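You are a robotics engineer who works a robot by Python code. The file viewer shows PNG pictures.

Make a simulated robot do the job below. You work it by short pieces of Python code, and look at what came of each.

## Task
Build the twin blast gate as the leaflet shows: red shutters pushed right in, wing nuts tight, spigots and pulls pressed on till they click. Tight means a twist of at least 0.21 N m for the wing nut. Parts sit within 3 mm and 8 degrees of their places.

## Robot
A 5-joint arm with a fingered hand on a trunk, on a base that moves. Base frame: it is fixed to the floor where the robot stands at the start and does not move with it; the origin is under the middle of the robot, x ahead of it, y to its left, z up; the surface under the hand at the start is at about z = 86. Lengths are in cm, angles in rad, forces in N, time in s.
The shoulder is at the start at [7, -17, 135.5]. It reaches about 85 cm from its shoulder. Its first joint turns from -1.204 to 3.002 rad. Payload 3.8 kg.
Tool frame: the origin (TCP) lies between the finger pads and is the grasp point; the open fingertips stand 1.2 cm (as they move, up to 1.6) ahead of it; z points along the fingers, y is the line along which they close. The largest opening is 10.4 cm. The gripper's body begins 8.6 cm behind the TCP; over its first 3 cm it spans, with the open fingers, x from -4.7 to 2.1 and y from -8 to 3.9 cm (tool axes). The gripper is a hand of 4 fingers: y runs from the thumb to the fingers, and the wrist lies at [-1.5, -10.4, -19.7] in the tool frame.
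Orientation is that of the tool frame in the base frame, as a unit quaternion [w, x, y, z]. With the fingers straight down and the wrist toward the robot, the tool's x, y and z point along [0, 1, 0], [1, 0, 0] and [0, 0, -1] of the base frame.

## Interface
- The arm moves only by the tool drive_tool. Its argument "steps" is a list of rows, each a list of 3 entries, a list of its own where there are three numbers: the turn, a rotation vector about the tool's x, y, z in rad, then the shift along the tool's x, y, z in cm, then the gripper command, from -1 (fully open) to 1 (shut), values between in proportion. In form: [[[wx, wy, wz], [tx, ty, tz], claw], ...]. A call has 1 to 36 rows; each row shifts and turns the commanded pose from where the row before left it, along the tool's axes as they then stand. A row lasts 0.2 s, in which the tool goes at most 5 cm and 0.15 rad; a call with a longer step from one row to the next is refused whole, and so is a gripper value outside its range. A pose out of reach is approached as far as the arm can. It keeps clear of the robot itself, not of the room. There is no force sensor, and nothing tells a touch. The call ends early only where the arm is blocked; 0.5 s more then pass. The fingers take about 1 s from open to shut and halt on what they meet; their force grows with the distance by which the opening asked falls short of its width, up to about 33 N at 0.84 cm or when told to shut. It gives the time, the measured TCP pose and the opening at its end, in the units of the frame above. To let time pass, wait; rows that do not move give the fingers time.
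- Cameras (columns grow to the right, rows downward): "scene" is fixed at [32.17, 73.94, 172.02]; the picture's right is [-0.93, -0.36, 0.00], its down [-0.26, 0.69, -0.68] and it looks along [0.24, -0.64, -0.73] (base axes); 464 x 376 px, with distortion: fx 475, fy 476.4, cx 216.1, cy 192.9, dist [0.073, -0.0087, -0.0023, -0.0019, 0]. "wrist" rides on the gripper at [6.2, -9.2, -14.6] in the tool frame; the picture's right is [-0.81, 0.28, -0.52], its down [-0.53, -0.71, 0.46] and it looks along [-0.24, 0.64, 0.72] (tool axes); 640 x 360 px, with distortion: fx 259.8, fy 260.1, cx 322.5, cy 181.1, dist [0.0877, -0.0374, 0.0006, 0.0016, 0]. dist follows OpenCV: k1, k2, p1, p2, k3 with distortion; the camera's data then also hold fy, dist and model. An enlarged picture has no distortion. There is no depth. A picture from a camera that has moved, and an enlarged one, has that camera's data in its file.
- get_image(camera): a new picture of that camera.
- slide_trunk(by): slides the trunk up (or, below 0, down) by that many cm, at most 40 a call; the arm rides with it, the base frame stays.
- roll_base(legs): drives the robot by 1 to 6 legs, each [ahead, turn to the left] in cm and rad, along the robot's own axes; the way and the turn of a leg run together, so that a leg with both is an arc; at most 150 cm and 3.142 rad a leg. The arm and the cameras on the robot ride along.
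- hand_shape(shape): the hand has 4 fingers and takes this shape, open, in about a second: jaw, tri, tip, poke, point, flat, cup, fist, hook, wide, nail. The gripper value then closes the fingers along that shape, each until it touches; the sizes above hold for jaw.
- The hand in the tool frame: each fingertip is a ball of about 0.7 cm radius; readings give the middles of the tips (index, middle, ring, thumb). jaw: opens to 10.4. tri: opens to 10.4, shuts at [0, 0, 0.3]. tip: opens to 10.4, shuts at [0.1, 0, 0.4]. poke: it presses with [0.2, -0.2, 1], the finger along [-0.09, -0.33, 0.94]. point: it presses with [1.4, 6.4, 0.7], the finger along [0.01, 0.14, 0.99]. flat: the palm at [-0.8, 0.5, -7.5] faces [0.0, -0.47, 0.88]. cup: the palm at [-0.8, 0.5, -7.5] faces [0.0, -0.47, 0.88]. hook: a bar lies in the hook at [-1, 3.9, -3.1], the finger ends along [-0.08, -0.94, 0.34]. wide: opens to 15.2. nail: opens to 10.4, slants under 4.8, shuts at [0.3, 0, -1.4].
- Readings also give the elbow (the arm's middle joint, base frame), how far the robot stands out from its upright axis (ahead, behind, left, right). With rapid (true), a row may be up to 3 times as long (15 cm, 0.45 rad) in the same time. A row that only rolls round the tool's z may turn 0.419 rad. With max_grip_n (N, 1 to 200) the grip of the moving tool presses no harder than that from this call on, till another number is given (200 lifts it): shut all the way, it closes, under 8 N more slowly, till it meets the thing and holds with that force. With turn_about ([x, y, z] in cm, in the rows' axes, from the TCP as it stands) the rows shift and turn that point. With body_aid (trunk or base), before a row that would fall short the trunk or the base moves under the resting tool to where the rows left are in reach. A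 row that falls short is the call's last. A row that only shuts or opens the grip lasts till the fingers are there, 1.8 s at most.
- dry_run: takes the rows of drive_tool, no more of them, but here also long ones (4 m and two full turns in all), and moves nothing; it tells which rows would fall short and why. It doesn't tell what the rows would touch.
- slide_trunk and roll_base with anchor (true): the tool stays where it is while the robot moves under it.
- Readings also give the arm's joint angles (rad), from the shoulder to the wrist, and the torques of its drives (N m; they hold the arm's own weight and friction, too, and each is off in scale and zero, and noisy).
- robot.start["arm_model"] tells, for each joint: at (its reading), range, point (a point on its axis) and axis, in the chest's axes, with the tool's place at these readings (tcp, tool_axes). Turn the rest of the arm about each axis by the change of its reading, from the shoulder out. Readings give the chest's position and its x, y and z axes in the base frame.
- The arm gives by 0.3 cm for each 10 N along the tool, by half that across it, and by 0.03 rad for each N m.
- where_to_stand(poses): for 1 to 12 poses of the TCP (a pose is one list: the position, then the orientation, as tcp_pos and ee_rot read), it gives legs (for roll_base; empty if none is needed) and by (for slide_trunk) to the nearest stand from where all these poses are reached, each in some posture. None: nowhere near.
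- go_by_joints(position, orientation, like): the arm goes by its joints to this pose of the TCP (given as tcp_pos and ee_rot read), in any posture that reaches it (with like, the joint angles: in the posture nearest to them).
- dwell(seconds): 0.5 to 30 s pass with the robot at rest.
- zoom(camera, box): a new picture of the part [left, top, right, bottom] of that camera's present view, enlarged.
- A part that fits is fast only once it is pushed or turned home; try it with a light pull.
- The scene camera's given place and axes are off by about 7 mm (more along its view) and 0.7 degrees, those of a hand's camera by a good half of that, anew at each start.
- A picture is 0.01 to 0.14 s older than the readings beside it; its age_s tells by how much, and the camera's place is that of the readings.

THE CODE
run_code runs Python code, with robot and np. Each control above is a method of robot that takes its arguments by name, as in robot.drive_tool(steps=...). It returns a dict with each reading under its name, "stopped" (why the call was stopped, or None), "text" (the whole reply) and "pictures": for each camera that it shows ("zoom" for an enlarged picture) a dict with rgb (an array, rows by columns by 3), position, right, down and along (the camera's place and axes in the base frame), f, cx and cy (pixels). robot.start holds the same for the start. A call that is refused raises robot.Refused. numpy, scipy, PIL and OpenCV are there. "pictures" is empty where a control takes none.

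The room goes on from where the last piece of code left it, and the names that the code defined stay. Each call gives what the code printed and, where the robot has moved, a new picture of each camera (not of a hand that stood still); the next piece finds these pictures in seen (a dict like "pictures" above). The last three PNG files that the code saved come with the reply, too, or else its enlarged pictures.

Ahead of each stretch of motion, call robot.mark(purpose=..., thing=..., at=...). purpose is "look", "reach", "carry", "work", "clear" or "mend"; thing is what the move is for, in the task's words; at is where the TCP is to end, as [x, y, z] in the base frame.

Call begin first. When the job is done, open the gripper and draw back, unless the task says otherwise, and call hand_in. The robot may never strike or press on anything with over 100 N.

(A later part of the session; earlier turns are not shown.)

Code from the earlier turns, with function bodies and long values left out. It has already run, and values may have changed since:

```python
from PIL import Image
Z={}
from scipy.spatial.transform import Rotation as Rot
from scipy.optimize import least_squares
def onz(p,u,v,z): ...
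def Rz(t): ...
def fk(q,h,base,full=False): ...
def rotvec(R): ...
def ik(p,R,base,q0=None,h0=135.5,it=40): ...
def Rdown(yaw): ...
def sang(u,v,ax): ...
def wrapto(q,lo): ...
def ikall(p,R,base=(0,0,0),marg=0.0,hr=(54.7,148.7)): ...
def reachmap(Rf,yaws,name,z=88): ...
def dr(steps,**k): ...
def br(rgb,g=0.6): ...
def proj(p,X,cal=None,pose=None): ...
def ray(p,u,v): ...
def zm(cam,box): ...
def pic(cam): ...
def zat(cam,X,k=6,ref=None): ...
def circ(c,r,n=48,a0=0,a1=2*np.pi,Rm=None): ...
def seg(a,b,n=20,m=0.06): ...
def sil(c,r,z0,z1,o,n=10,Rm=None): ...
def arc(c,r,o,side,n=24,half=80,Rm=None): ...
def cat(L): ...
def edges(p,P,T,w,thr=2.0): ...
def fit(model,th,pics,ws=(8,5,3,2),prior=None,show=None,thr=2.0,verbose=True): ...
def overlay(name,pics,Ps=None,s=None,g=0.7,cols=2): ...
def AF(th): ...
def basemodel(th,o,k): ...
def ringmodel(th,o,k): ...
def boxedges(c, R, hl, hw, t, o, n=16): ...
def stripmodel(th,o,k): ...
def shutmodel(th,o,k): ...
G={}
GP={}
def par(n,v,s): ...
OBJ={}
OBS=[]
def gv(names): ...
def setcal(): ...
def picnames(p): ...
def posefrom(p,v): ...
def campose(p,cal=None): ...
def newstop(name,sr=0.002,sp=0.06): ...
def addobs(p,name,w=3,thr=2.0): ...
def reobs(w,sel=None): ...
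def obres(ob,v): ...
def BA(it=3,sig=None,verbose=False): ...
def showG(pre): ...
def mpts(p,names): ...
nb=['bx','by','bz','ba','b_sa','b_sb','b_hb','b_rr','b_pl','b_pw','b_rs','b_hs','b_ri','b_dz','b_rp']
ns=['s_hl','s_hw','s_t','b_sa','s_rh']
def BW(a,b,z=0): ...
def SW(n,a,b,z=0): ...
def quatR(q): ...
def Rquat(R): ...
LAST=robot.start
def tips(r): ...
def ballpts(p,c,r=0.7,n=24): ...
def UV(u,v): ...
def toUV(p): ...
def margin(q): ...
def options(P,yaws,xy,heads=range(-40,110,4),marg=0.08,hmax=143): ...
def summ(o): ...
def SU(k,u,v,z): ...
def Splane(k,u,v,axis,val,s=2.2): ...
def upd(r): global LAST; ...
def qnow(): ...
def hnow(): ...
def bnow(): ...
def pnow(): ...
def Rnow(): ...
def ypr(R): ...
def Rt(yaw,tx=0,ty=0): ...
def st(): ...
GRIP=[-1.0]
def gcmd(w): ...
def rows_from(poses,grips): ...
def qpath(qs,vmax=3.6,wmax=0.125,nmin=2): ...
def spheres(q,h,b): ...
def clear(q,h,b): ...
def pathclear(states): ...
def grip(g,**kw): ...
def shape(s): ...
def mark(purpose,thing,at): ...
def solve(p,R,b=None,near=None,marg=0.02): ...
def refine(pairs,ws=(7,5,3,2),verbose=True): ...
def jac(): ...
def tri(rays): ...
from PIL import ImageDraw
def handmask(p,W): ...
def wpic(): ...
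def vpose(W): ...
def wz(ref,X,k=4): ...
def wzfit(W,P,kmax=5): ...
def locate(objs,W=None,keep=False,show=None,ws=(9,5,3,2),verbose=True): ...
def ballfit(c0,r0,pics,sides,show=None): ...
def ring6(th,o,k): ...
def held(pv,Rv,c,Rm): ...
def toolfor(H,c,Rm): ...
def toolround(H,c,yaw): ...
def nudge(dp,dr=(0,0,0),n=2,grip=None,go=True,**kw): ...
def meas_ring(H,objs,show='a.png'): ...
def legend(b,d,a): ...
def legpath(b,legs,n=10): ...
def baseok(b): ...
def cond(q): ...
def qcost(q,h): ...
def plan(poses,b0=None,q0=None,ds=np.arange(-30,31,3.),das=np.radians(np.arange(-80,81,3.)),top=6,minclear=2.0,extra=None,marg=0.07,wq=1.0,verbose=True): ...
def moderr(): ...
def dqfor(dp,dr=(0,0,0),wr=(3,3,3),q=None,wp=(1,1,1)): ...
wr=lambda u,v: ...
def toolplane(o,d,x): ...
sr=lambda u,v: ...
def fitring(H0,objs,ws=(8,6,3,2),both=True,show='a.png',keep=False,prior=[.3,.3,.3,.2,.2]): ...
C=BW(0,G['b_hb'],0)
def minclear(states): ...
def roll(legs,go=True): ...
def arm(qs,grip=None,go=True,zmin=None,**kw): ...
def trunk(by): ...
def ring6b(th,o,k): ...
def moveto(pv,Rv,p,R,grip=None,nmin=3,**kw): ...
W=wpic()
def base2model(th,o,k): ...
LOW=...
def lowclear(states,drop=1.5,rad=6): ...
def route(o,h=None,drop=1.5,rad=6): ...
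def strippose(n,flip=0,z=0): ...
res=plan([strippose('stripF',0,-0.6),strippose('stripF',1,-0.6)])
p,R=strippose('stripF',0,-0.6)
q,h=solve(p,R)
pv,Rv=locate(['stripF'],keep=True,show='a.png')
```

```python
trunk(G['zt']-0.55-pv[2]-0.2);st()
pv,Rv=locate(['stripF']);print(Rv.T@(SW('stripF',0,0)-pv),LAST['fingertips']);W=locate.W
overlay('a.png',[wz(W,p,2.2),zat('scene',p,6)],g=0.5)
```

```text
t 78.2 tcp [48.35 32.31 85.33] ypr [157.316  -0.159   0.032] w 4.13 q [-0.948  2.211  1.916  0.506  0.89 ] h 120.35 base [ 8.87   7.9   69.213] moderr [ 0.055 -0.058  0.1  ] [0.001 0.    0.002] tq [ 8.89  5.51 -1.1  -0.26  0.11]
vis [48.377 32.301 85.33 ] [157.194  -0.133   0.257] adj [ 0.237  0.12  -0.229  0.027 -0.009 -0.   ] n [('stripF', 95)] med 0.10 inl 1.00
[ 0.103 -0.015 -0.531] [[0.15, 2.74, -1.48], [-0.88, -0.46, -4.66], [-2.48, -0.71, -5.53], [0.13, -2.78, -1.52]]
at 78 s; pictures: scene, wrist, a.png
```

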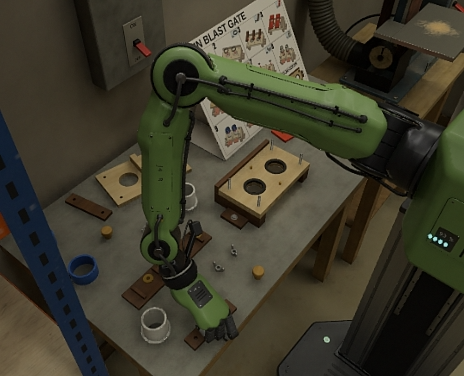

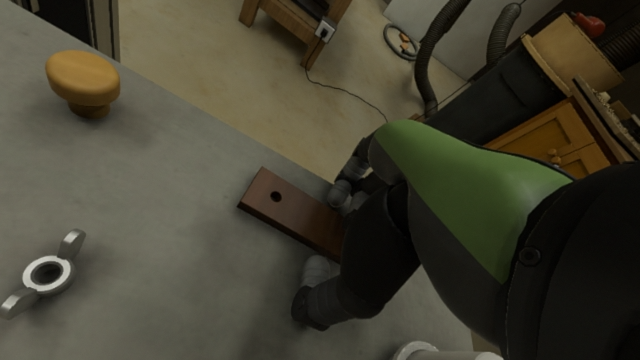

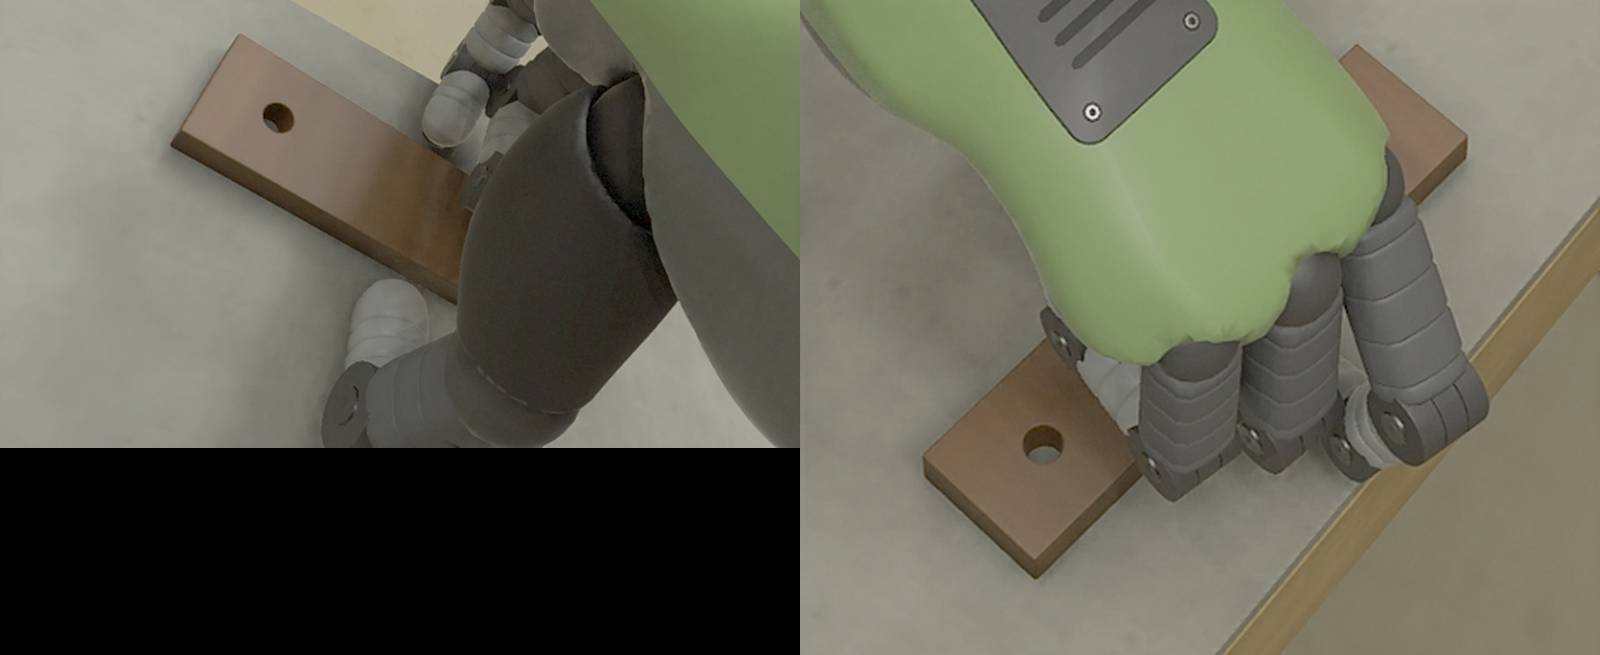

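```python
def shut(f,n=7):
    GRIP[0]=1.0;return upd(robot.drive_tool(steps=[[[0,0,0],[0,0,0],1.0]]*n,max_grip_n=f))
shut(10);st();print(LAST['fingertips'])
assert 2.3<LAST['grip_width']<3.2
def strip6(th,o,k):
    c=np.array(th[:3]);R=Rot.from_rotvec([th[3],th[4],0]).as_matrix()@Rz(th[5]);hl,hw,t,sa,rh=gv(ns)   # c = bottom centre
    top=c+R@[0,0,t]
    return cat(boxedges(top,R,hl,hw,t,o)+[circ(top+R@[s*sa,0,0],rh,24,Rm=R) for s in(1,-1)])
def th6(c,Rm):
    z=Rm[:,2];ax=np.cross([0,0,1],z);s=np.linalg.norm(ax);rv=ax/(s+1e-12)*np.arcsin(s);M=Rot.from_rotvec(rv).as_matrix().T@Rm
    return np.r_[c,rv[:2],np.arctan2(M[1,0],M[0,0])]
def R6(t): return Rot.from_rotvec([t[3],t[4],0]).as_matrix()@Rz(t[5] if len(t)>5 else 0)
H=held(pv,Rv,SW('stripF',0,0),Rz(G['stripFa']))
C=BW(0,G['b_sb'],0)
mark('carry','spacer strip',C)
trunk(12);st();print(LAST['fingertips'])
def fitheld(model,H0,objs,ws=(8,5,3,2),k=2.2,show='a.png',keep=False,prior=(.2,.2,.2,.05,.05,.05),off=(0,0,0),scene=True,W=None):
    W=W or wpic()
    pv,Rv=locate(objs,W,keep=keep) if objs else vpose(W)
    X=pv+Rv@H0[0];Rm=Rv@H0[1];t0=th6(X,Rm)[:len(prior)]
    pr_=[wz(W,X+Rv@off,k)]+([zat('scene',X,6)] if scene else [])
    t=fit(model,t0,pr_,ws=ws,prior=prior,show=show)
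    H=held(pv,Rv,t[:3],R6(t));print('in hand',H[0],'turned',np.degrees(rotvec(H[1]@H0[1].T)),'shifted',H[0]-H0[0])
    fitheld.pics=pr_
    return pv,Rv,t,H
pv,Rv,t,H=fitheld(strip6,H,[],off=(2.5,0,0))
```

```text
t 80.1 tcp [48.4  32.33 85.31] ypr [157.157  -0.222   0.128] w 2.55 q [-0.948  2.211  1.916  0.504  0.89 ] h 120.34 base [ 8.88   7.88  69.207] moderr [ 0.058 -0.037  0.105] [-0.     0.004  0.   ] tq [ 8.75  5.89 -0.42  0.06  0.15]
[[0.27, 1.93, -1.43], [-0.88, -0.25, -5.39], [-2.54, -0.68, -6.18], [0.21, -2.04, -1.46]]
t 82.0 tcp [48.41 32.34 97.02] ypr [157.157  -0.222   0.128] w 2.45 q [-0.951  2.21   1.916  0.503  0.887] h 132.43 base [ 9.12   7.83  69.213] moderr [-0.157  0.108 -0.169] [ 0.     0.004 -0.001] tq [10.82  5.57 -0.15  0.53  0.28]
[[0.27, 1.93, -1.43], [-0.84, -0.1, -5.91], [-2.51, -0.48, -6.46], [0.21, -2.04, -1.46]]
fit [48.506 32.085 97.468 -0.001 -0.016  1.176] n 208 med 0.17 inl 0.89
in hand [ 0.2   -0.187 -0.448] turned [ 0.793 -0.331  0.095] shifted [ 0.097 -0.172  0.083]
at 82 s; pictures: scene, wrist, a.png
```

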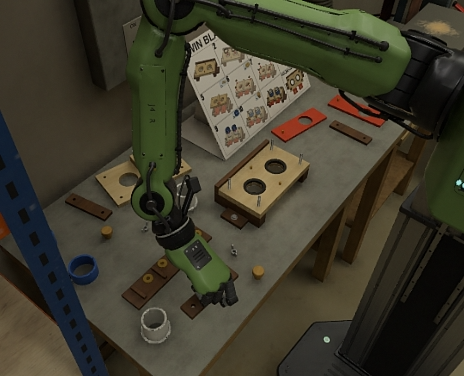

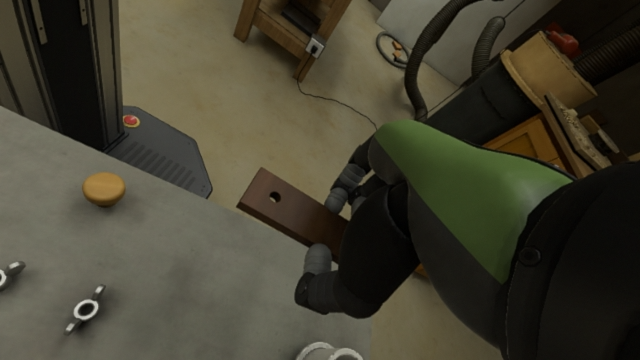

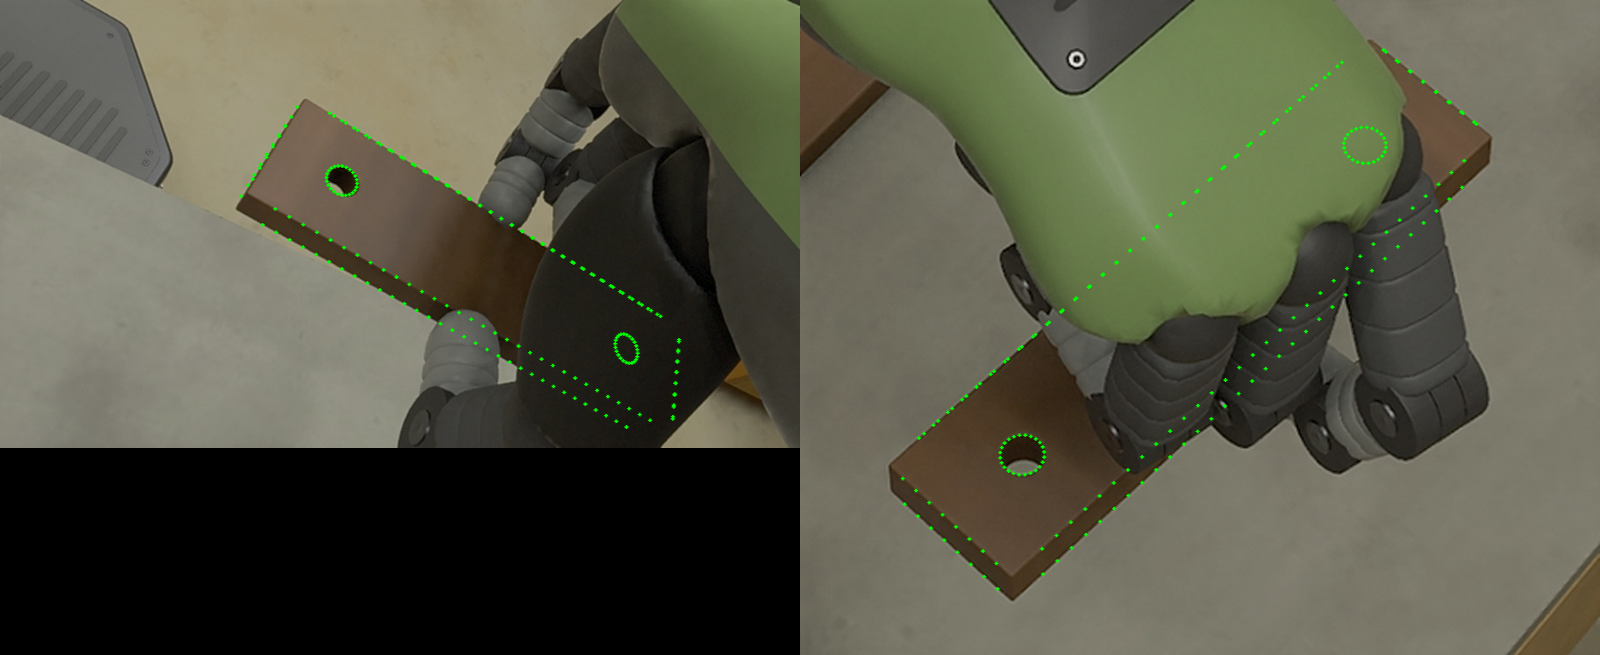

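```python
pt=toolfor(H,C,Rz(G['ba']));print(ypr(pt[1]))
res=plan([pt],top=4)
for o in res[:3]: route(o,drop=0,rad=8)
```

```text
[71.857 -0.926  0.587]
c 2.05 d -3 a -32 pose 0 [72. -1.  1.] [-0.943  1.733  2.175 -0.235  1.25 ] h 130.6 uv [  9. -26.] hd 37 cond [0.7 3.9] clear 15.0 leaflet
c 2.12 d -6 a -26 pose 0 [72. -1.  1.] [-0.951  1.643  2.116 -0.238  1.245] h 132.4 uv [  6. -27.] hd 43 cond [0.7 3.7] clear 15.0 leaflet
c 2.13 d -3 a -35 pose 0 [72. -1.  1.] [-0.907  1.842  2.211 -0.233  1.323] h 128.4 uv [  9. -26.] hd 34 cond [0.8 4.1] clear 15.0 leaflet
c 2.15 d -6 a -29 pose 0 [72. -1.  1.] [-0.926  1.75   2.153 -0.24   1.314] h 130.3 uv [  6. -27.] hd 40 cond [0.7 3.9] clear 15.0 leaflet
roll first 12.4 upright (-2.0, 'asm') | arm first 12.4 upright (-2.0, 'asm') | z at end 92.2
roll first 12.4 upright (-3.8, 'asm') | arm first 12.4 upright (-3.8, 'asm') | z at end 90.4
roll first 12.4 upright (0.3, 'asm') | arm first 12.4 upright (0.3, 'asm') | z at end 94.5
at 82 s; pictures: none, as the robot has not moved
```

```python
def heldmin(states,H,pts,zone=13):
    m=99
    for s in states:
        p,R=fk(*s);P=(np.array(pts)@H[1].T+H[0])@R.T+p
        for X in P:
            if np.linalg.norm(X[:2]-BW(0,0)[:2])<zone: m=min(m,X[2])
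    return round(float(m),2)
def states(o,first):
    h=hnow();B=legpath(bnow(),[(o[1],o[2])],20);Q=qpath([qnow(),o[4]],1.0,0.04)
    return [(qnow(),h,b) for b in B]+[(q,h,B[-1]) for q in Q] if first=='roll' else [(q,h,B[0]) for q in Q]+[(o[4],h,b) for b in B]
SP=[(a,b,0) for a in(-5.9,0,5.9) for b in(-1.5,1.5)]
for d,a in[(-3,-36),(-4,-36),(-5,-34),(-6,-33)]:
    b=legend(bnow(),d,np.radians(a));q,h=solve(*pt,b);o=[0,d,np.radians(a),0,q,h,b]
    print(d,a,q,h,np.round(cond(q),1),[(heldmin(states(o,f),H,SP),round(minclear(states(o,f))[0],1)) for f in('roll','arm')])
```

```text
-3 -36 [-0.893  1.879  2.223 -0.23   1.348] 127.5567671078422 [0.8 4.2] [(95.6, np.float64(12.4)), (95.71, np.float64(12.4))]
-4 -36 [-0.873  1.922  2.224 -0.225  1.396] 126.59208892877311 [0.8 4.2] [(96.3, np.float64(12.4)), (96.67, np.float64(12.4))]
-5 -34 [-0.883  1.891  2.205 -0.229  1.391] 127.30138416965136 [0.8 4.1] [(95.82, np.float64(12.4)), (95.97, np.float64(12.4))]
-6 -33 [-0.878  1.897  2.195 -0.229  1.412] 127.17610965053011 [0.8 4.1] [(95.92, np.float64(12.4)), (96.09, np.float64(12.2))]
at 82 s; pictures: none, as the robot has not moved
```

```python
roll([(-3,np.radians(-36))])
q,h=solve(*pt);arm(q);st()
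pv,Rv,t,H=fitheld(strip6,H,['base2'],off=(2.5,0,0),keep=True)
def rel(t,C,a=None): 
    a=G['ba'] if a is None else a
    return 'off(a,b,z)',Rz(G['ba']).T@(t[:3]-C),'tilt',np.degrees(Rz(G['ba']).T[:2,:2]@t[3:5]),'yaw',np.degrees((t[5]-a+np.pi/2)%np.pi-np.pi/2).round(2) if len(t)>5 else 0
print(*rel(t,C))
```

```text
t 86.5 tcp [52.25  2.41 94.65] ypr [71.807 -0.851  0.485] w 2.44 q [-0.901  1.862  2.213 -0.229  1.333] h 132.43 base [ 7.11   5.52  33.588] moderr [ 0.09   0.018 -0.171] [ 0.     0.001 -0.001] tq [6.6  7.72 1.46 0.15 0.27]
vis [52.263  2.398 94.547] [71.871 -0.947  0.458] adj [ 0.139  0.341  0.236  0.013 -0.012 -0.103] n [('base2', 65)] med 0.30 inl 0.94
fit [52.211  2.193 95.117  0.006 -0.006 -0.313] n 247 med 0.27 inl 0.77
in hand [-0.01  -0.201 -0.574] turned [-0.424 -0.109  0.003] shifted [-0.21  -0.014 -0.126]
off(a,b,z) [ 0.32  -0.157  4.283] tilt [ 0.443 -0.24 ] yaw 0.0
at 87 s; pictures: scene, wrist, a.png
```

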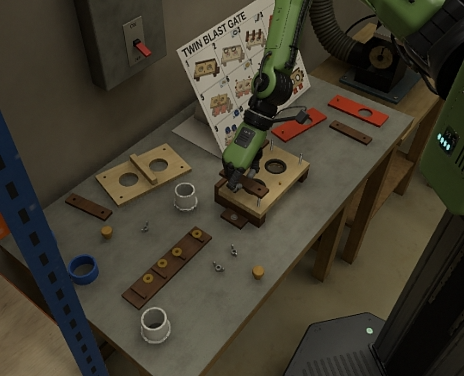

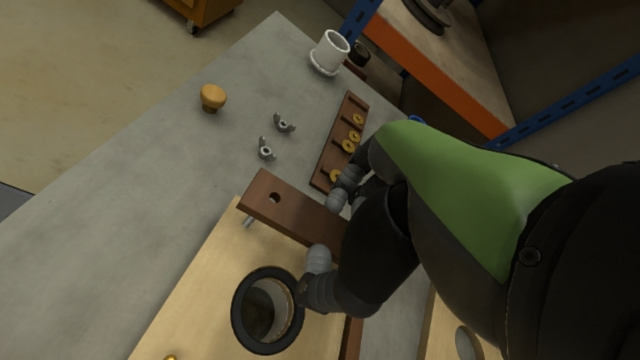

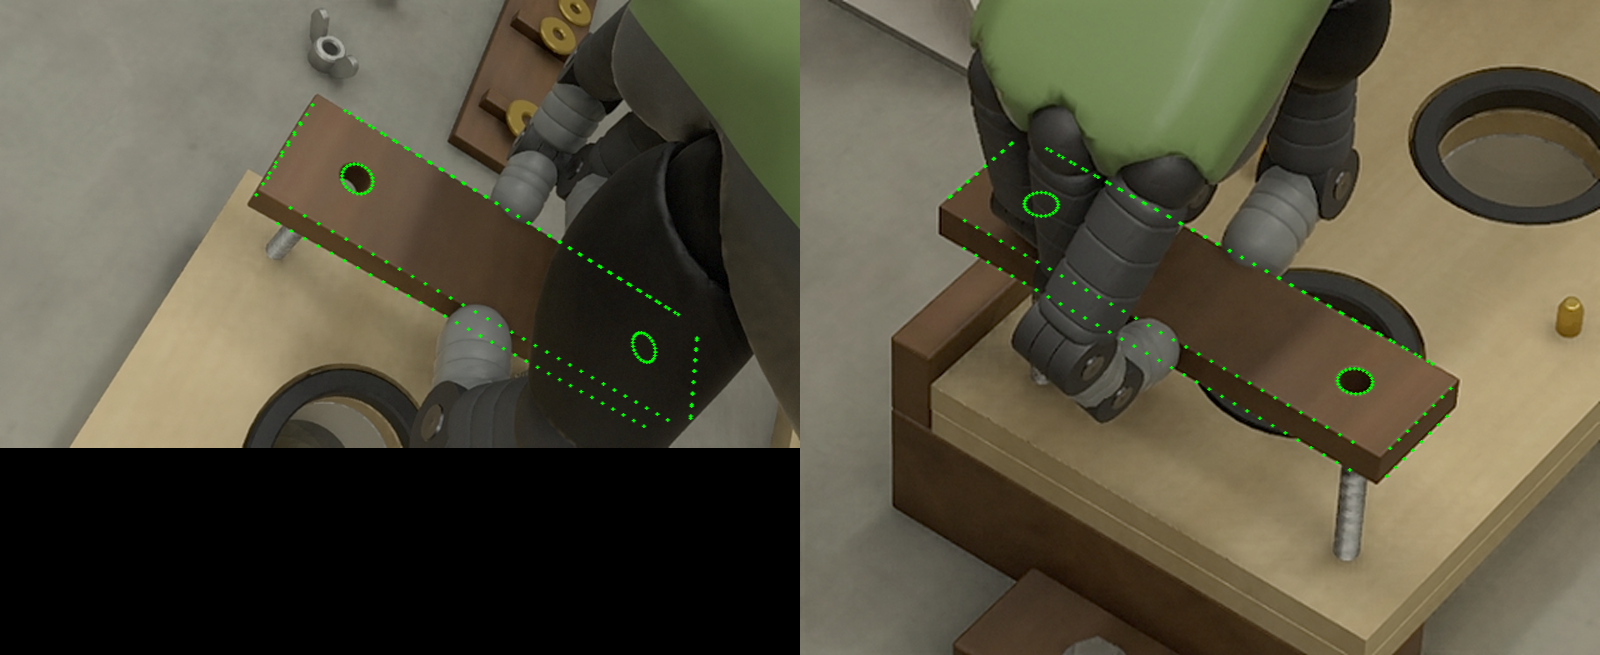

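```python
SC=pic('scene');Wc=fitheld.pics[0];Wc=locate.W;zt=G['zt']
def spigmodel(th,o,k):
    x,y,z0,ro,ri,ht,rf,zf0,zf1,rb=th;c=lambda z:np.array([x,y,z0+z]);b=0.04
    return cat([arc(c(ht-b),ro,o,'far',24,80),circ(c(ht),ri,32),sil(c(0),ro,zf1+1.5,ht-0.2,o,10),arc(c(zf0+b),rf,o,'near',24,75),arc(c(zf1),ro,o,'near',16,60),arc(c(b),rb,o,'near',10,35)])
def sleevemodel(th,o,k):
    x,y,z0,ro,ri,ht=th;c=lambda z:np.array([x,y,z0+z]);b=0.05
    return cat([arc(c(ht-b),ro,o,'far',24,80),arc(c(ht-b),ri,o,'near',24,80),sil(c(0),ro,0.2,ht-0.2,o,10),arc(c(b),ro,o,'near',24,80)])
def pullmodel(th,o,k):
    x,y,z0,rh,ht,zh,rs=th;c=lambda z:np.array([x,y,z0+z]);b=0.1
    return cat([arc(c(ht-b),rh-0.04,o,'far',24,80),arc(c(zh+b),rh-0.04,o,'near',24,80),arc(c(0.03),rs,o,'near',12,60)])
def washmodel(th,o,k):
    x,y,z0,ro,ri,t=th;c=lambda z:np.array([x,y,z0+z]);b=0.04
    return cat([arc(c(t-b),ro,o,'far',20,85),arc(c(b),ro,o,'near',20,75),arc(c(t-b),ri,o,'near',10,70),arc(c(b),ri,o,'far',8,50)])
def su(u,v,z): return onz(SC,u,v,z)
FT={}
def f1(name,model,th,prior,extra=(),ws=(10,7,4,3,2),show=None):
    ps=[zat('scene',np.r_[th[:2],zt+1],6,SC)]+list(extra)
    FT[name]=(fit(model,th,ps,ws=ws,prior=prior),ps);return FT[name][0]
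sp=su(184.5,189.5,zt+5.8);f1('spigB',spigmodel,[sp[0],sp[1],zt,2.2,1.8,5.8,2.6,1.1,1.4,2.15],[1,1,.001,.3,.3,1,.3,.5,.5,.2])
sp=su(153.5,319,zt+5.8);f1('spigF',spigmodel,np.r_[sp[:2],FT['spigB'][0][2:]],[1,1,.001,.3,.3,1,.3,.5,.5,.2])
sp=su(82,265.5,zt+3.3);f1('slv1',sleevemodel,[sp[0],sp[1],zt,2.65,2.3,3.3],[1,1,.001,.3,.3,1])
sp=su(258.3,270.5,zt+2.9);f1('pull2',pullmodel,[sp[0],sp[1],zt,1.3,2.9,1.7,0.85],[1,1,.001,.3,.5,.5,.3])
sp=su(106.3,231.5,zt+2.9);f1('pull1',pullmodel,np.r_[sp[:2],FT['pull2'][0][2:]],[1,1,.001,.3,.5,.5,.3])
ms={'spigB':spigmodel,'spigF':spigmodel,'slv1':sleevemodel,'pull2':pullmodel,'pull1':pullmodel}
overlay('a.png',[FT[n][1][0] for n in ms],[ms[n](FT[n][0],campose(SC)[0],0)[0] for n in ms],s=1.3,cols=3)
```

```text
fit [65.271  5.598 85.861  2.373  1.946  5.498  2.852  1.458  1.479  2.277] n 124 med 0.13 inl 0.95
fit [57.653 37.329 85.861  2.373  1.951  5.32   2.833  0.89   1.208  2.41 ] n 126 med 0.17 inl 0.94
fit [77.563 30.712 85.861  2.846  2.076  2.377] n 80 med 0.26 inl 0.84
fit [43.151 18.517 85.861  1.275  2.489  1.464  0.784] n 60 med 0.09 inl 1.0
fit [77.516 20.845 85.861  1.183  3.223  1.111  0.622] n 53 med 0.21 inl 0.75
at 87 s; pictures: a.png
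```

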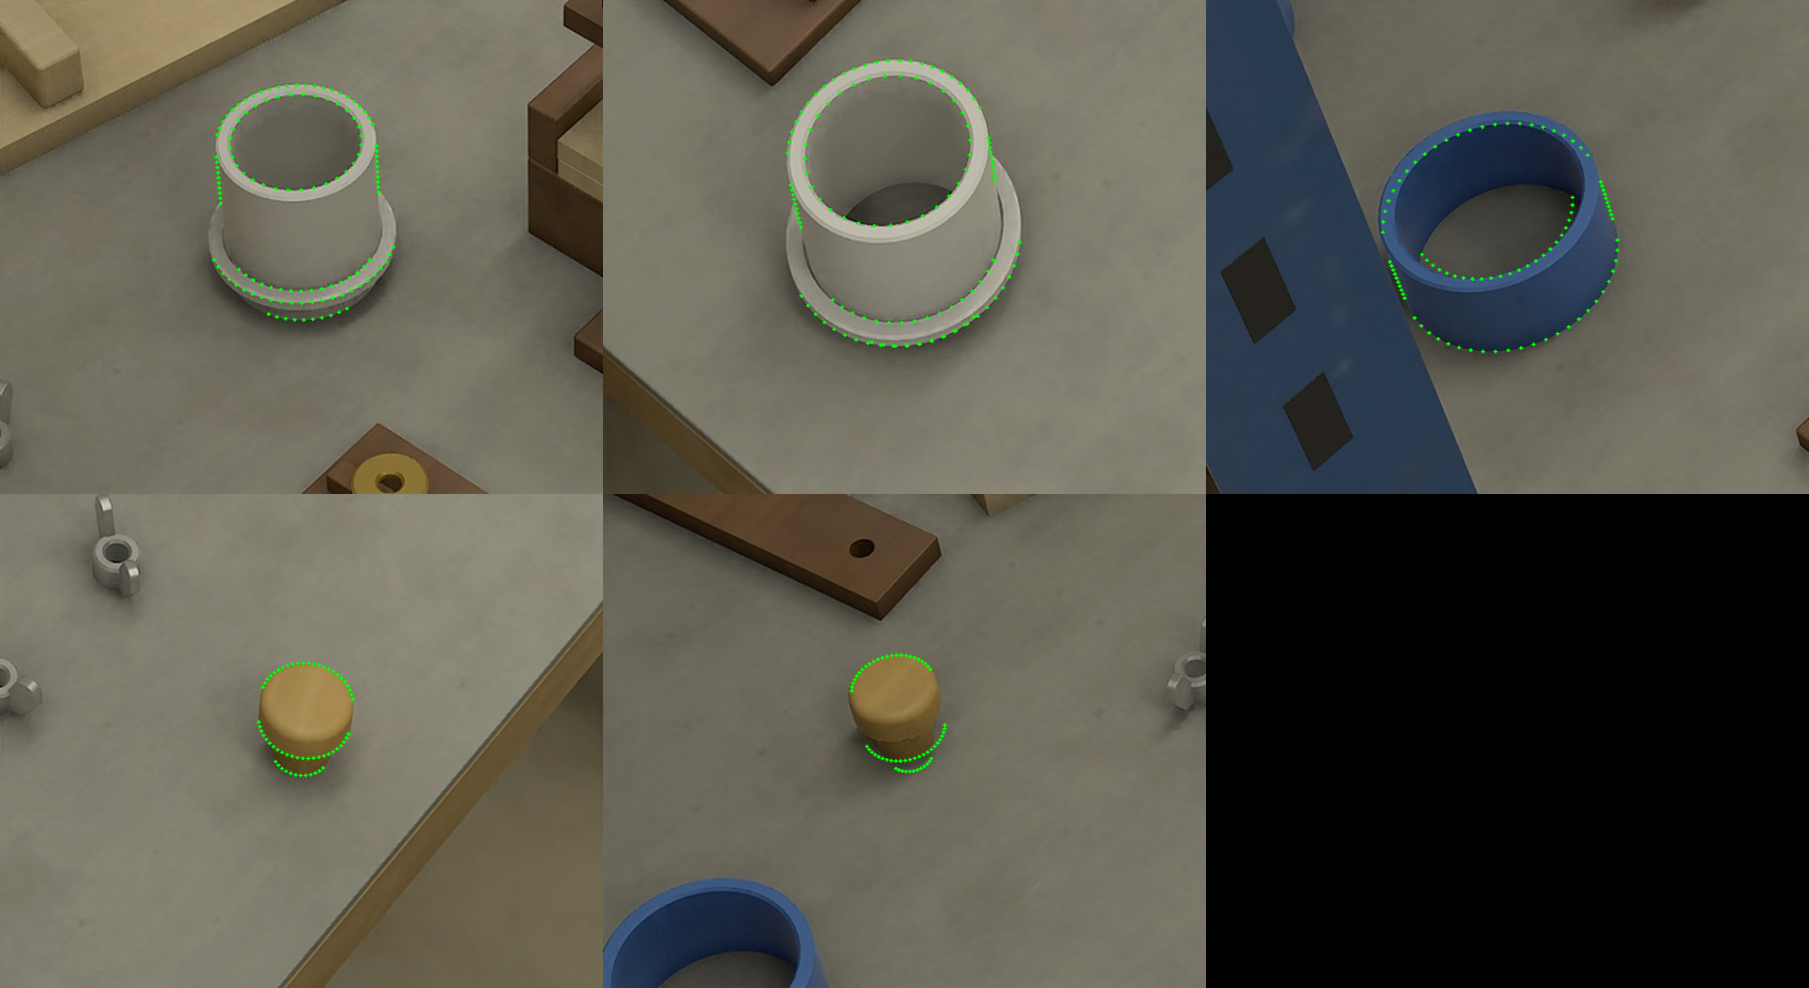

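```python
def boardmodel(th,o,k):
    x,y,z0,a,hl,hw,t=th;return cat(boxedges(np.array([x,y,z0+t]),Rz(a),hl,hw,t,o,20))
c4=[onz(Z['l2'],(u+.5)/2.2-.5,(v+.5)/2.2-.5,zt+0.5) for u,v in[(893,185),(1000,258),(535,710),(422,625)]]
cc=np.mean(c4,0);e=(c4[2]+c4[3]-c4[0]-c4[1])/2;print(cc,np.linalg.norm(e),np.linalg.norm(c4[0]-c4[1]))
pb=zat('scene',cc,4,SC)
tb=fit(boardmodel,[cc[0],cc[1],zt,np.arctan2(e[1],e[0]),np.linalg.norm(e)/2,np.linalg.norm(c4[0]-c4[1])/2,0.5],[pb],ws=(5,3,2),prior=[1,1,.001,1,1,1,1])
for n,v in zip(['boardx','boardy','_','boarda','bd_hl','bd_hw','bd_t'],tb):
    if n!='_': par(n,v,1)
OBJ['board']=(boardmodel,['boardx','boardy','zt','boarda','bd_hl','bd_hw','bd_t']);addobs(pb,'board',2)
def tedgemodel(th,o,k):
    x,y,z0,a=th;c=np.array([x,y,z0]);R=Rz(a)
    return cat([seg(c,c+R@[0,-60,0],60,0.02),seg(c,c+R@[54,0,0],50,0.02)])
cn=np.r_[UV(61.8,0),zt]
pe=[zat('scene',np.r_[UV(52,3),zt],4,SC),zat('scene',np.r_[UV(25,0),zt],4,SC)]
overlay('a.png',[pb]+pe,[boardmodel(tb,campose(SC)[0],0)[0]]+[tedgemodel([cn[0],cn[1],zt,np.radians(-18)],0,0)[0]]*2,s=1.3,cols=3)
pw_=[wz(Wc,np.r_[FT[n][0][:2],zt+2],6) for n in('pull2','spigF')]
t1=fit(pullmodel,FT['pull2'][0],[FT['pull2'][1][0],pw_[0]],ws=(8,5,3,2),prior=[1,1,.001,.3,.5,.5,.3],show='b.png')
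t2=fit(spigmodel,np.r_[FT['spigF'][0][:7],1.05,1.35,2.3],[FT['spigF'][1][0],pw_[1]],ws=(8,5,3,2),prior=[1,1,.001,.3,.3,1,.3,.5,.5,.2],show='c.png')
```

```text
[61.746 22.637 86.361] 22.829955647587393 5.040678043022578
fit [61.724 22.718 85.861  1.257 11.489  2.487  0.723] n 200 med 0.08 inl 1.0
fit [43.175 18.444 85.861  1.262  2.404  1.335  0.858] n 120 med 0.23 inl 0.95
fit [57.65  37.333 85.861  2.375  1.95   5.324  2.827  0.883  1.309  2.411] n 248 med 0.24 inl 0.76
at 87 s; pictures: a.png, b.png, c.png
```

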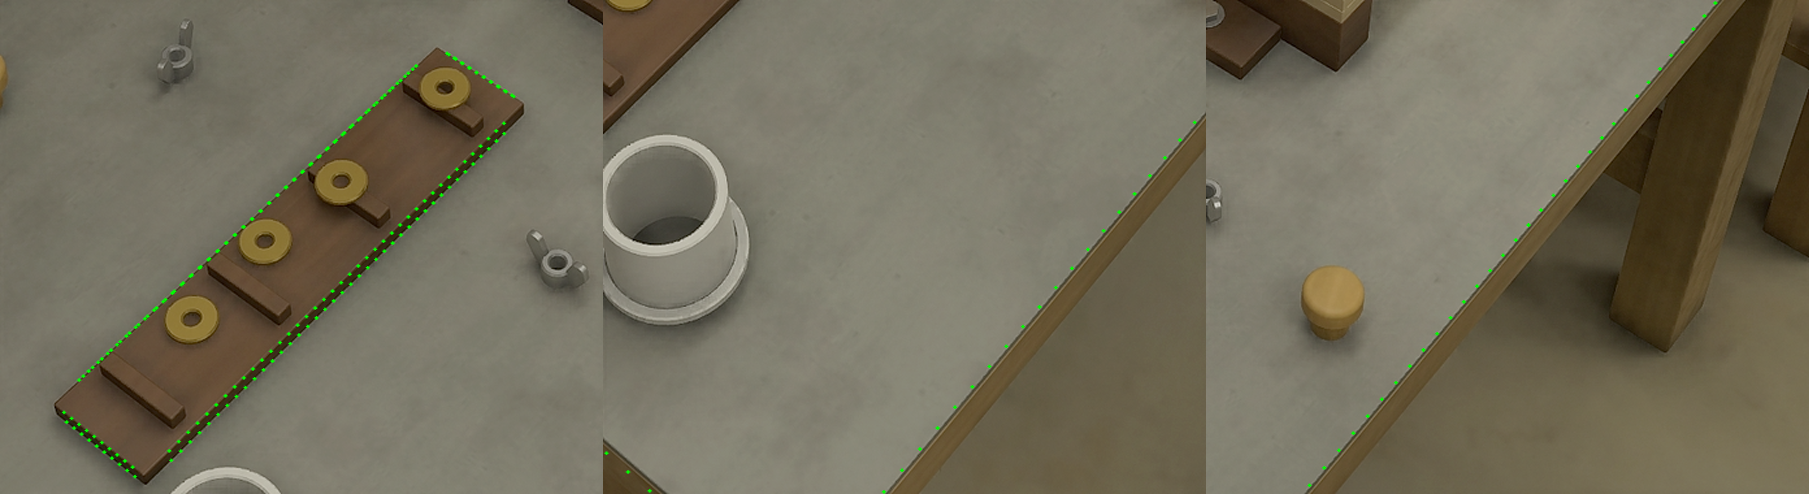

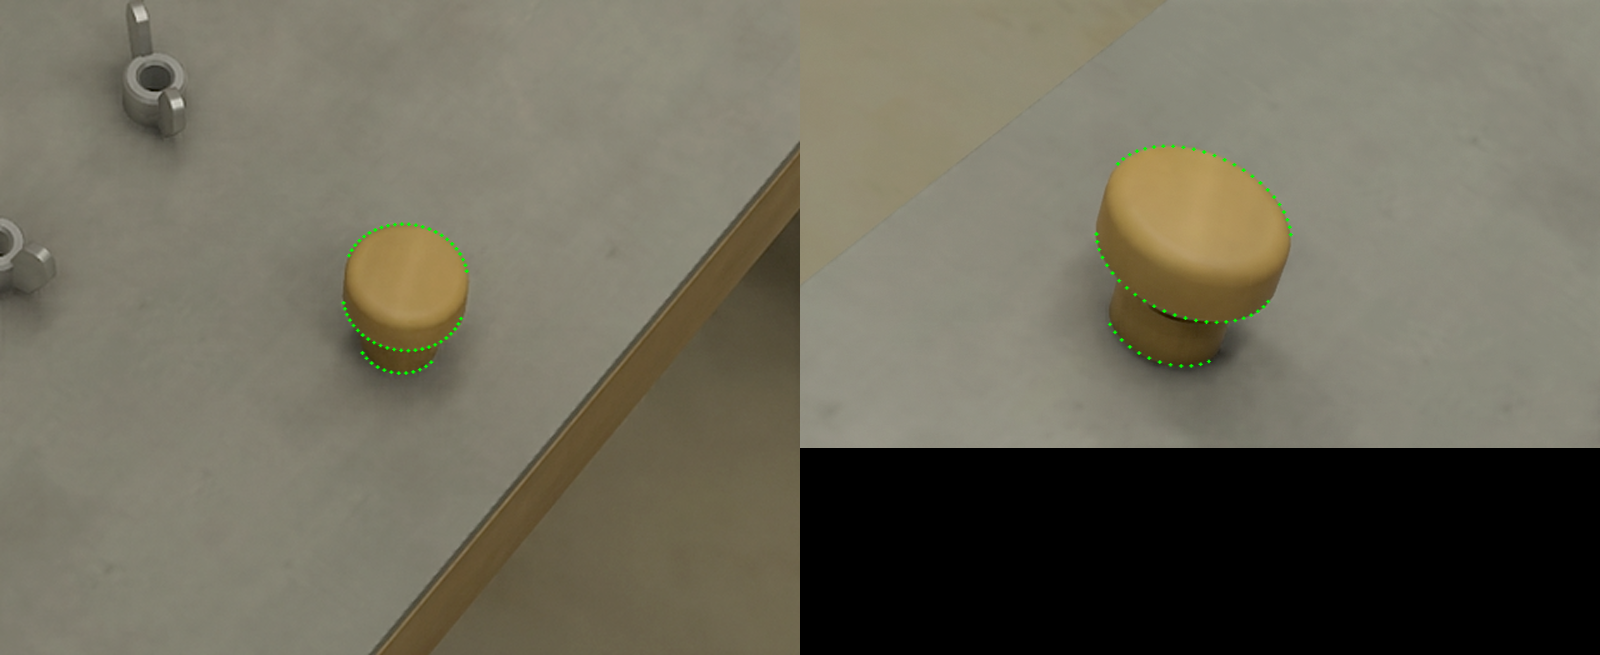

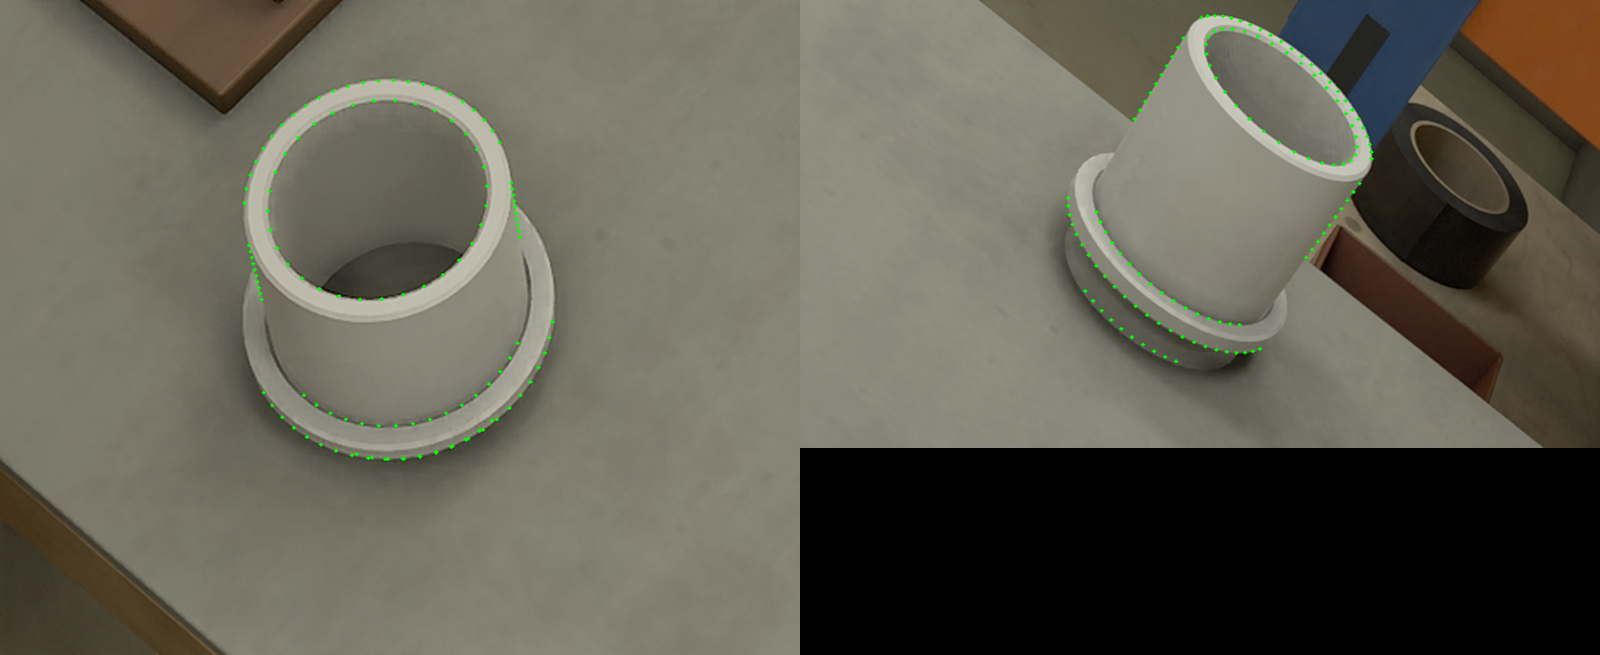

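```python
npull=['p_rh','p_ht','p_zh','p_rs'];nsp=['sp_ro','sp_ri','sp_ht','sp_rf','sp_z0','sp_z1','sp_rb']
for n,v in zip(npull,t1[3:]): par(n,v,0.2)
for n,v in zip(nsp,np.r_[t2[3:8],1.22,2.375]): par(n,v,0.2)
def addobj(name,model,xy,names,extra=()):
    par(name+'x',xy[0],2);par(name+'y',xy[1],2);OBJ[name]=(model,[name+'x',name+'y','zt']+list(names))
addobj('pull2',pullmodel,t1,npull);addobj('spigF',spigmodel,t2,nsp)
sb_=fit(spigmodel,np.r_[FT['spigB'][0][:2],zt,gv(nsp)],FT['spigB'][1],prior=[1,1]+[.001]*8);addobj('spigB',spigmodel,sb_,nsp)
for n in('pull2','spigF','spigB'): addobs(FT[n][1][0],n,3)
addobs(pw_[0],'pull2',3);addobs(pw_[1],'spigF',4);addobs(wzfit(Wc,mpts(Wc,['board'])),'board',5)
BA(3);reobs(2,lambda o:o['name'] in('pull2','spigF','spigB','board'));BA(2);showG(['p_','sp_','bd_'])
print([(o['name'],int(o['ok'].sum()),round(float(o['med']),2),round(float(o['inl']),2)) for o in OBS[-8:]])
lib6=r'''
def joint(model,H0,objs,W=None,k=2.2,off=(0,0,0),ws=(7,4,3,2),hp=(.15,.15,.15,.03,.03,.03),show='a.png',scene=True,thr=2.0,smask=True,verbose=True):
    """hand pose and in-hand pose together. model(th6,o,k)"""
    W=W or wpic();pv,Rv=locate(objs,W,verbose=False);obs=locate.obs;cal=gv(['cw%d'%i for i in range(6)])
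    sn=['st%s_%d'%(W['stop'],i) for i in range(6)];s0=np.r_[[GP[n][1] for n in sn],hp]
    X=pv+Rv@H0[0];pics=[wz(W,X+Rv@off,k)]+([zat('scene',X,6)] if scene else [])
    if scene and smask: pics[1]['mask']=scenemask(pics[1],W)
    def unpack(v):
        p=W['tcp']+v[3:6];R=Rot.from_rotvec(v[:3]).as_matrix()@W['Rtool'];H=(H0[0]+v[6:9],Rot.from_rotvec(v[9:12]).as_matrix()@H0[1])
        return th6(p+R@H[0],R@H[1]),H
    ps=campose(pics[1]) if scene else None
    def hpts(v):
        t,_=unpack(v);pw=posefrom(pics[0],np.r_[cal,v[:6]]);return [(model(t,po[0],i),po) for i,po in enumerate([pw,ps][:len(pics)])]
    v=np.r_[gv(sn),np.zeros(6)]
    for w in ws:
        for n,x in zip(sn,v): G[n]=x
        E=[edges(p,*m,w,thr) for p,(m,po) in zip(pics,hpts(v))]
        def res(v):
            a=[np.sum((proj(ob['p'],ob['P'],pose=posefrom(ob['p'],np.r_[cal,v[:6]]))-ob['E'])*ob['nn'],1)[ob['ok']] for ob in obs]
            b=[np.sum((proj(p,m[0],pose=po)-e[0])*e[1],1)[e[2]]*(1 if i==0 else 1.8) for i,(p,(m,po),e) in enumerate(zip(pics,hpts(v),E))]
            return a,b
        sg=max(0.6,w/4)
        def rr(v):
            a,b=res(v);r=np.concatenate(a+b)/sg;return np.r_[0.5*np.sign(r)*np.sqrt(np.log1p(r*r)),v/s0]
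        s=least_squares(rr,v,x_scale=s0,max_nfev=20);v=s.x
    for n,x in zip(sn,v): G[n]=x
    t,H=unpack(v);pv,Rv=vpose(W);a,b=res(v)
    if verbose:
        print('hand',pv,ypr(Rv),'adj',v[:6]*[1e3,1e3,1e3,1,1,1],'| hold',H[0],'moved',v[6:9],np.degrees(v[9:]))
        print('  fit',[(ob['name'],len(r),round(float(np.median(np.abs(r))),2)) for ob,r in zip(obs,a) if len(r)],[(len(r),round(float(np.median(np.abs(r))),2)) for r in b if len(r)])
    if show: overlay(show,pics,[m[0][e[2]] for (m,po),e in zip(hpts(v),E)])
    joint.W=W;joint.pics=pics
    return pv,Rv,t,H
def scenemask(p,W):
    H,Wd=p['rgb'].shape[:2];m=Image.new('L',(Wd,H),255);d=ImageDraw.Draw(m);pv,Rv=vpose(W);ft=np.array(W['ft']);nail=LAST['shape']=='nail'
    def cap(a,b,r0,r1):
        for t in np.linspace(0,1,7): d.polygon([tuple(x) for x in proj(p,ballpts(p,pv+Rv@(np.array(a)+t*(np.array(b)-np.array(a))),r0+t*(r1-r0),12)[:-1])],fill=0)
    for i,x in enumerate((0.9,-1.0,-2.9)):
        kn=np.array([x,3.2,-7.5]);tip=ft[i]
        if tip[2]<-3: dip=np.array([x,1.6,-3.9]);pip=np.array([x,4.0,-4.0])
        elif nail: dip=tip+[0,1.8,-0.6];pip=tip+[0,3.2,-2.4]
        else: dip=tip+[0,0.8,-1.4];pip=tip+[0,1.8,-3.6]
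        cap(tip,dip,0.8,0.95);cap(dip,pip,0.95,1.05);cap(pip,kn,1.05,1.05)
        cap(kn,[x*0.8-0.2,-4,-13],1.4,2.2)
    tip=ft[3];ip=tip+([0,-2.0,-0.9] if nail else [0,-1,-1.7]);cap(tip,ip,0.9,1.1);cap(ip,[0,-3.5,-6],1.1,1.6);cap([0,-3.5,-6],[-0.5,-3.5,-10],1.6,1.8)
    cap([-1.5,-5,-13],[-1.5,-10.4,-19.7],3.8,4.5)
    return np.array(m)>0
'''
open('lib6.py','w').write(lib6);exec(lib6)
s4=open('lib4.py').read();exec(s4[s4.index('def locate'):].replace('locate.W=W','locate.W=W;locate.obs=obs'))
LM=['base2','board','pull2','spigF','spigB']
pv,Rv,t,H=joint(strip6,H,LM,W=Wc,off=(2.5,0,0));print(*rel(t,C))
```

```text
fit [65.346  5.443 85.861  2.375  1.95   5.324  2.827  0.883  1.22   2.375] n 124 med 0.27 inl 0.81
bd_hl=11.4889(0.0156) bd_hw=2.4869(0.0051) bd_t=0.7299(0.0151) p_rh=1.2657(0.0087) p_ht=2.4479(0.0243) p_zh=1.3817(0.0249) p_rs=0.8234(0.0137) sp_ro=2.3767(0.0047) sp_ri=1.9477(0.0042) sp_ht=5.4012(0.0196) sp_rf=2.8272(0.0103) sp_z0=0.9721(0.0216) sp_z1=1.3664(0.0218) sp_rb=2.3689(0.0158)
[('base2', 65, 0.39, 0.94), ('board', 200, 0.09, 1.0), ('pull2', 60, 0.13, 1.0), ('spigF', 125, 0.21, 0.98), ('spigB', 124, 0.18, 0.97), ('pull2', 60, 0.37, 1.0), ('spigF', 126, 0.53, 0.86), ('board', 131, 0.18, 1.0)]
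hand [52.263  2.392 94.677] [71.918 -0.918  0.389] adj [-0.71  -0.643  1.039  0.013 -0.018  0.027] | hold [ 0.027 -0.147 -0.474] moved [0.036 0.054 0.099] [-0.174  0.326  0.059]
  fit [('base2', 72, 0.58), ('board', 132, 0.15), ('pull2', 60, 0.44), ('spigF', 126, 0.49)] [(90, 0.23), (96, 0.24)]
off(a,b,z) [ 0.285 -0.106  4.315] tilt [0.589 0.018] yaw -0.02
at 87 s; pictures: a.png
```

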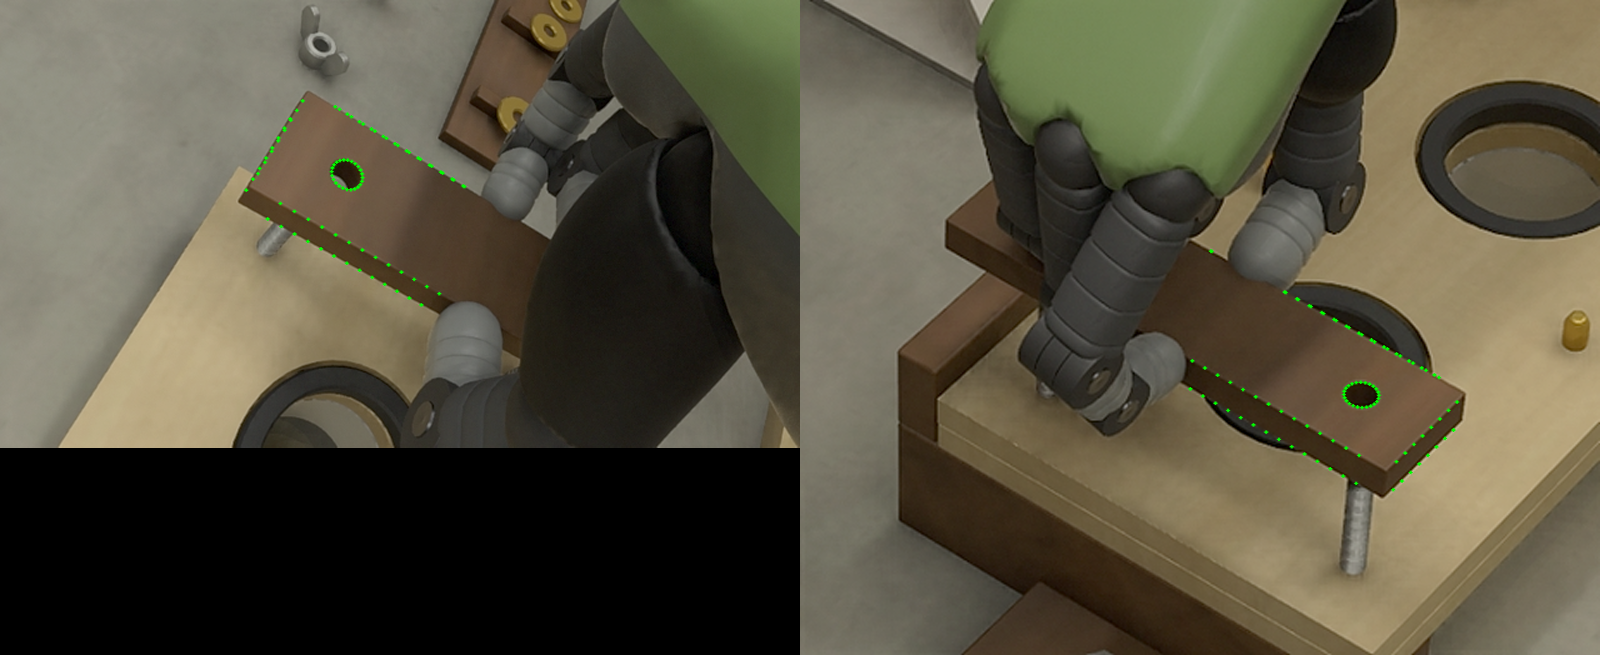

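```python
p,R=toolfor(H,C,Rz(G['ba']))
dz=moveto(pv,Rv,p,R);st();print(dz)
pv,Rv,t,H=joint(strip6,H,LM,off=(2.5,0,0),hp=(.05,.05,.05,.01,.01,.01));print(*rel(t,C))
```

```text
t 87.4 tcp [52.    2.67 94.86] ypr [71.941 -0.154  0.488] w 2.44 q [-0.902  1.887  2.225 -0.243  1.354] h 132.43 base [ 7.11   5.53  33.588] moderr [ 0.019  0.029 -0.191] [-0.001  0.002 -0.   ] tq [6.95 7.16 1.46 0.11 0.29]
-4.478240375901336
hand [51.922  2.679 94.857] [72.029 -0.201  0.499] adj [ 0.004 -1.099  1.127 -0.078  0.009 -0.003] | hold [-0.116 -0.176 -0.446] moved [-0.143 -0.03   0.028] [-0.11   0.058 -0.032]
  fit [('base2', 63, 0.65), ('board', 127, 0.16), ('pull2', 59, 0.34), ('spigF', 126, 0.48)] [(87, 0.18), (95, 0.26)]
off(a,b,z) [0.015 0.038 4.467] tilt [-0.018  0.187] yaw 0.13
at 87 s; pictures: scene, wrist, a.png
```

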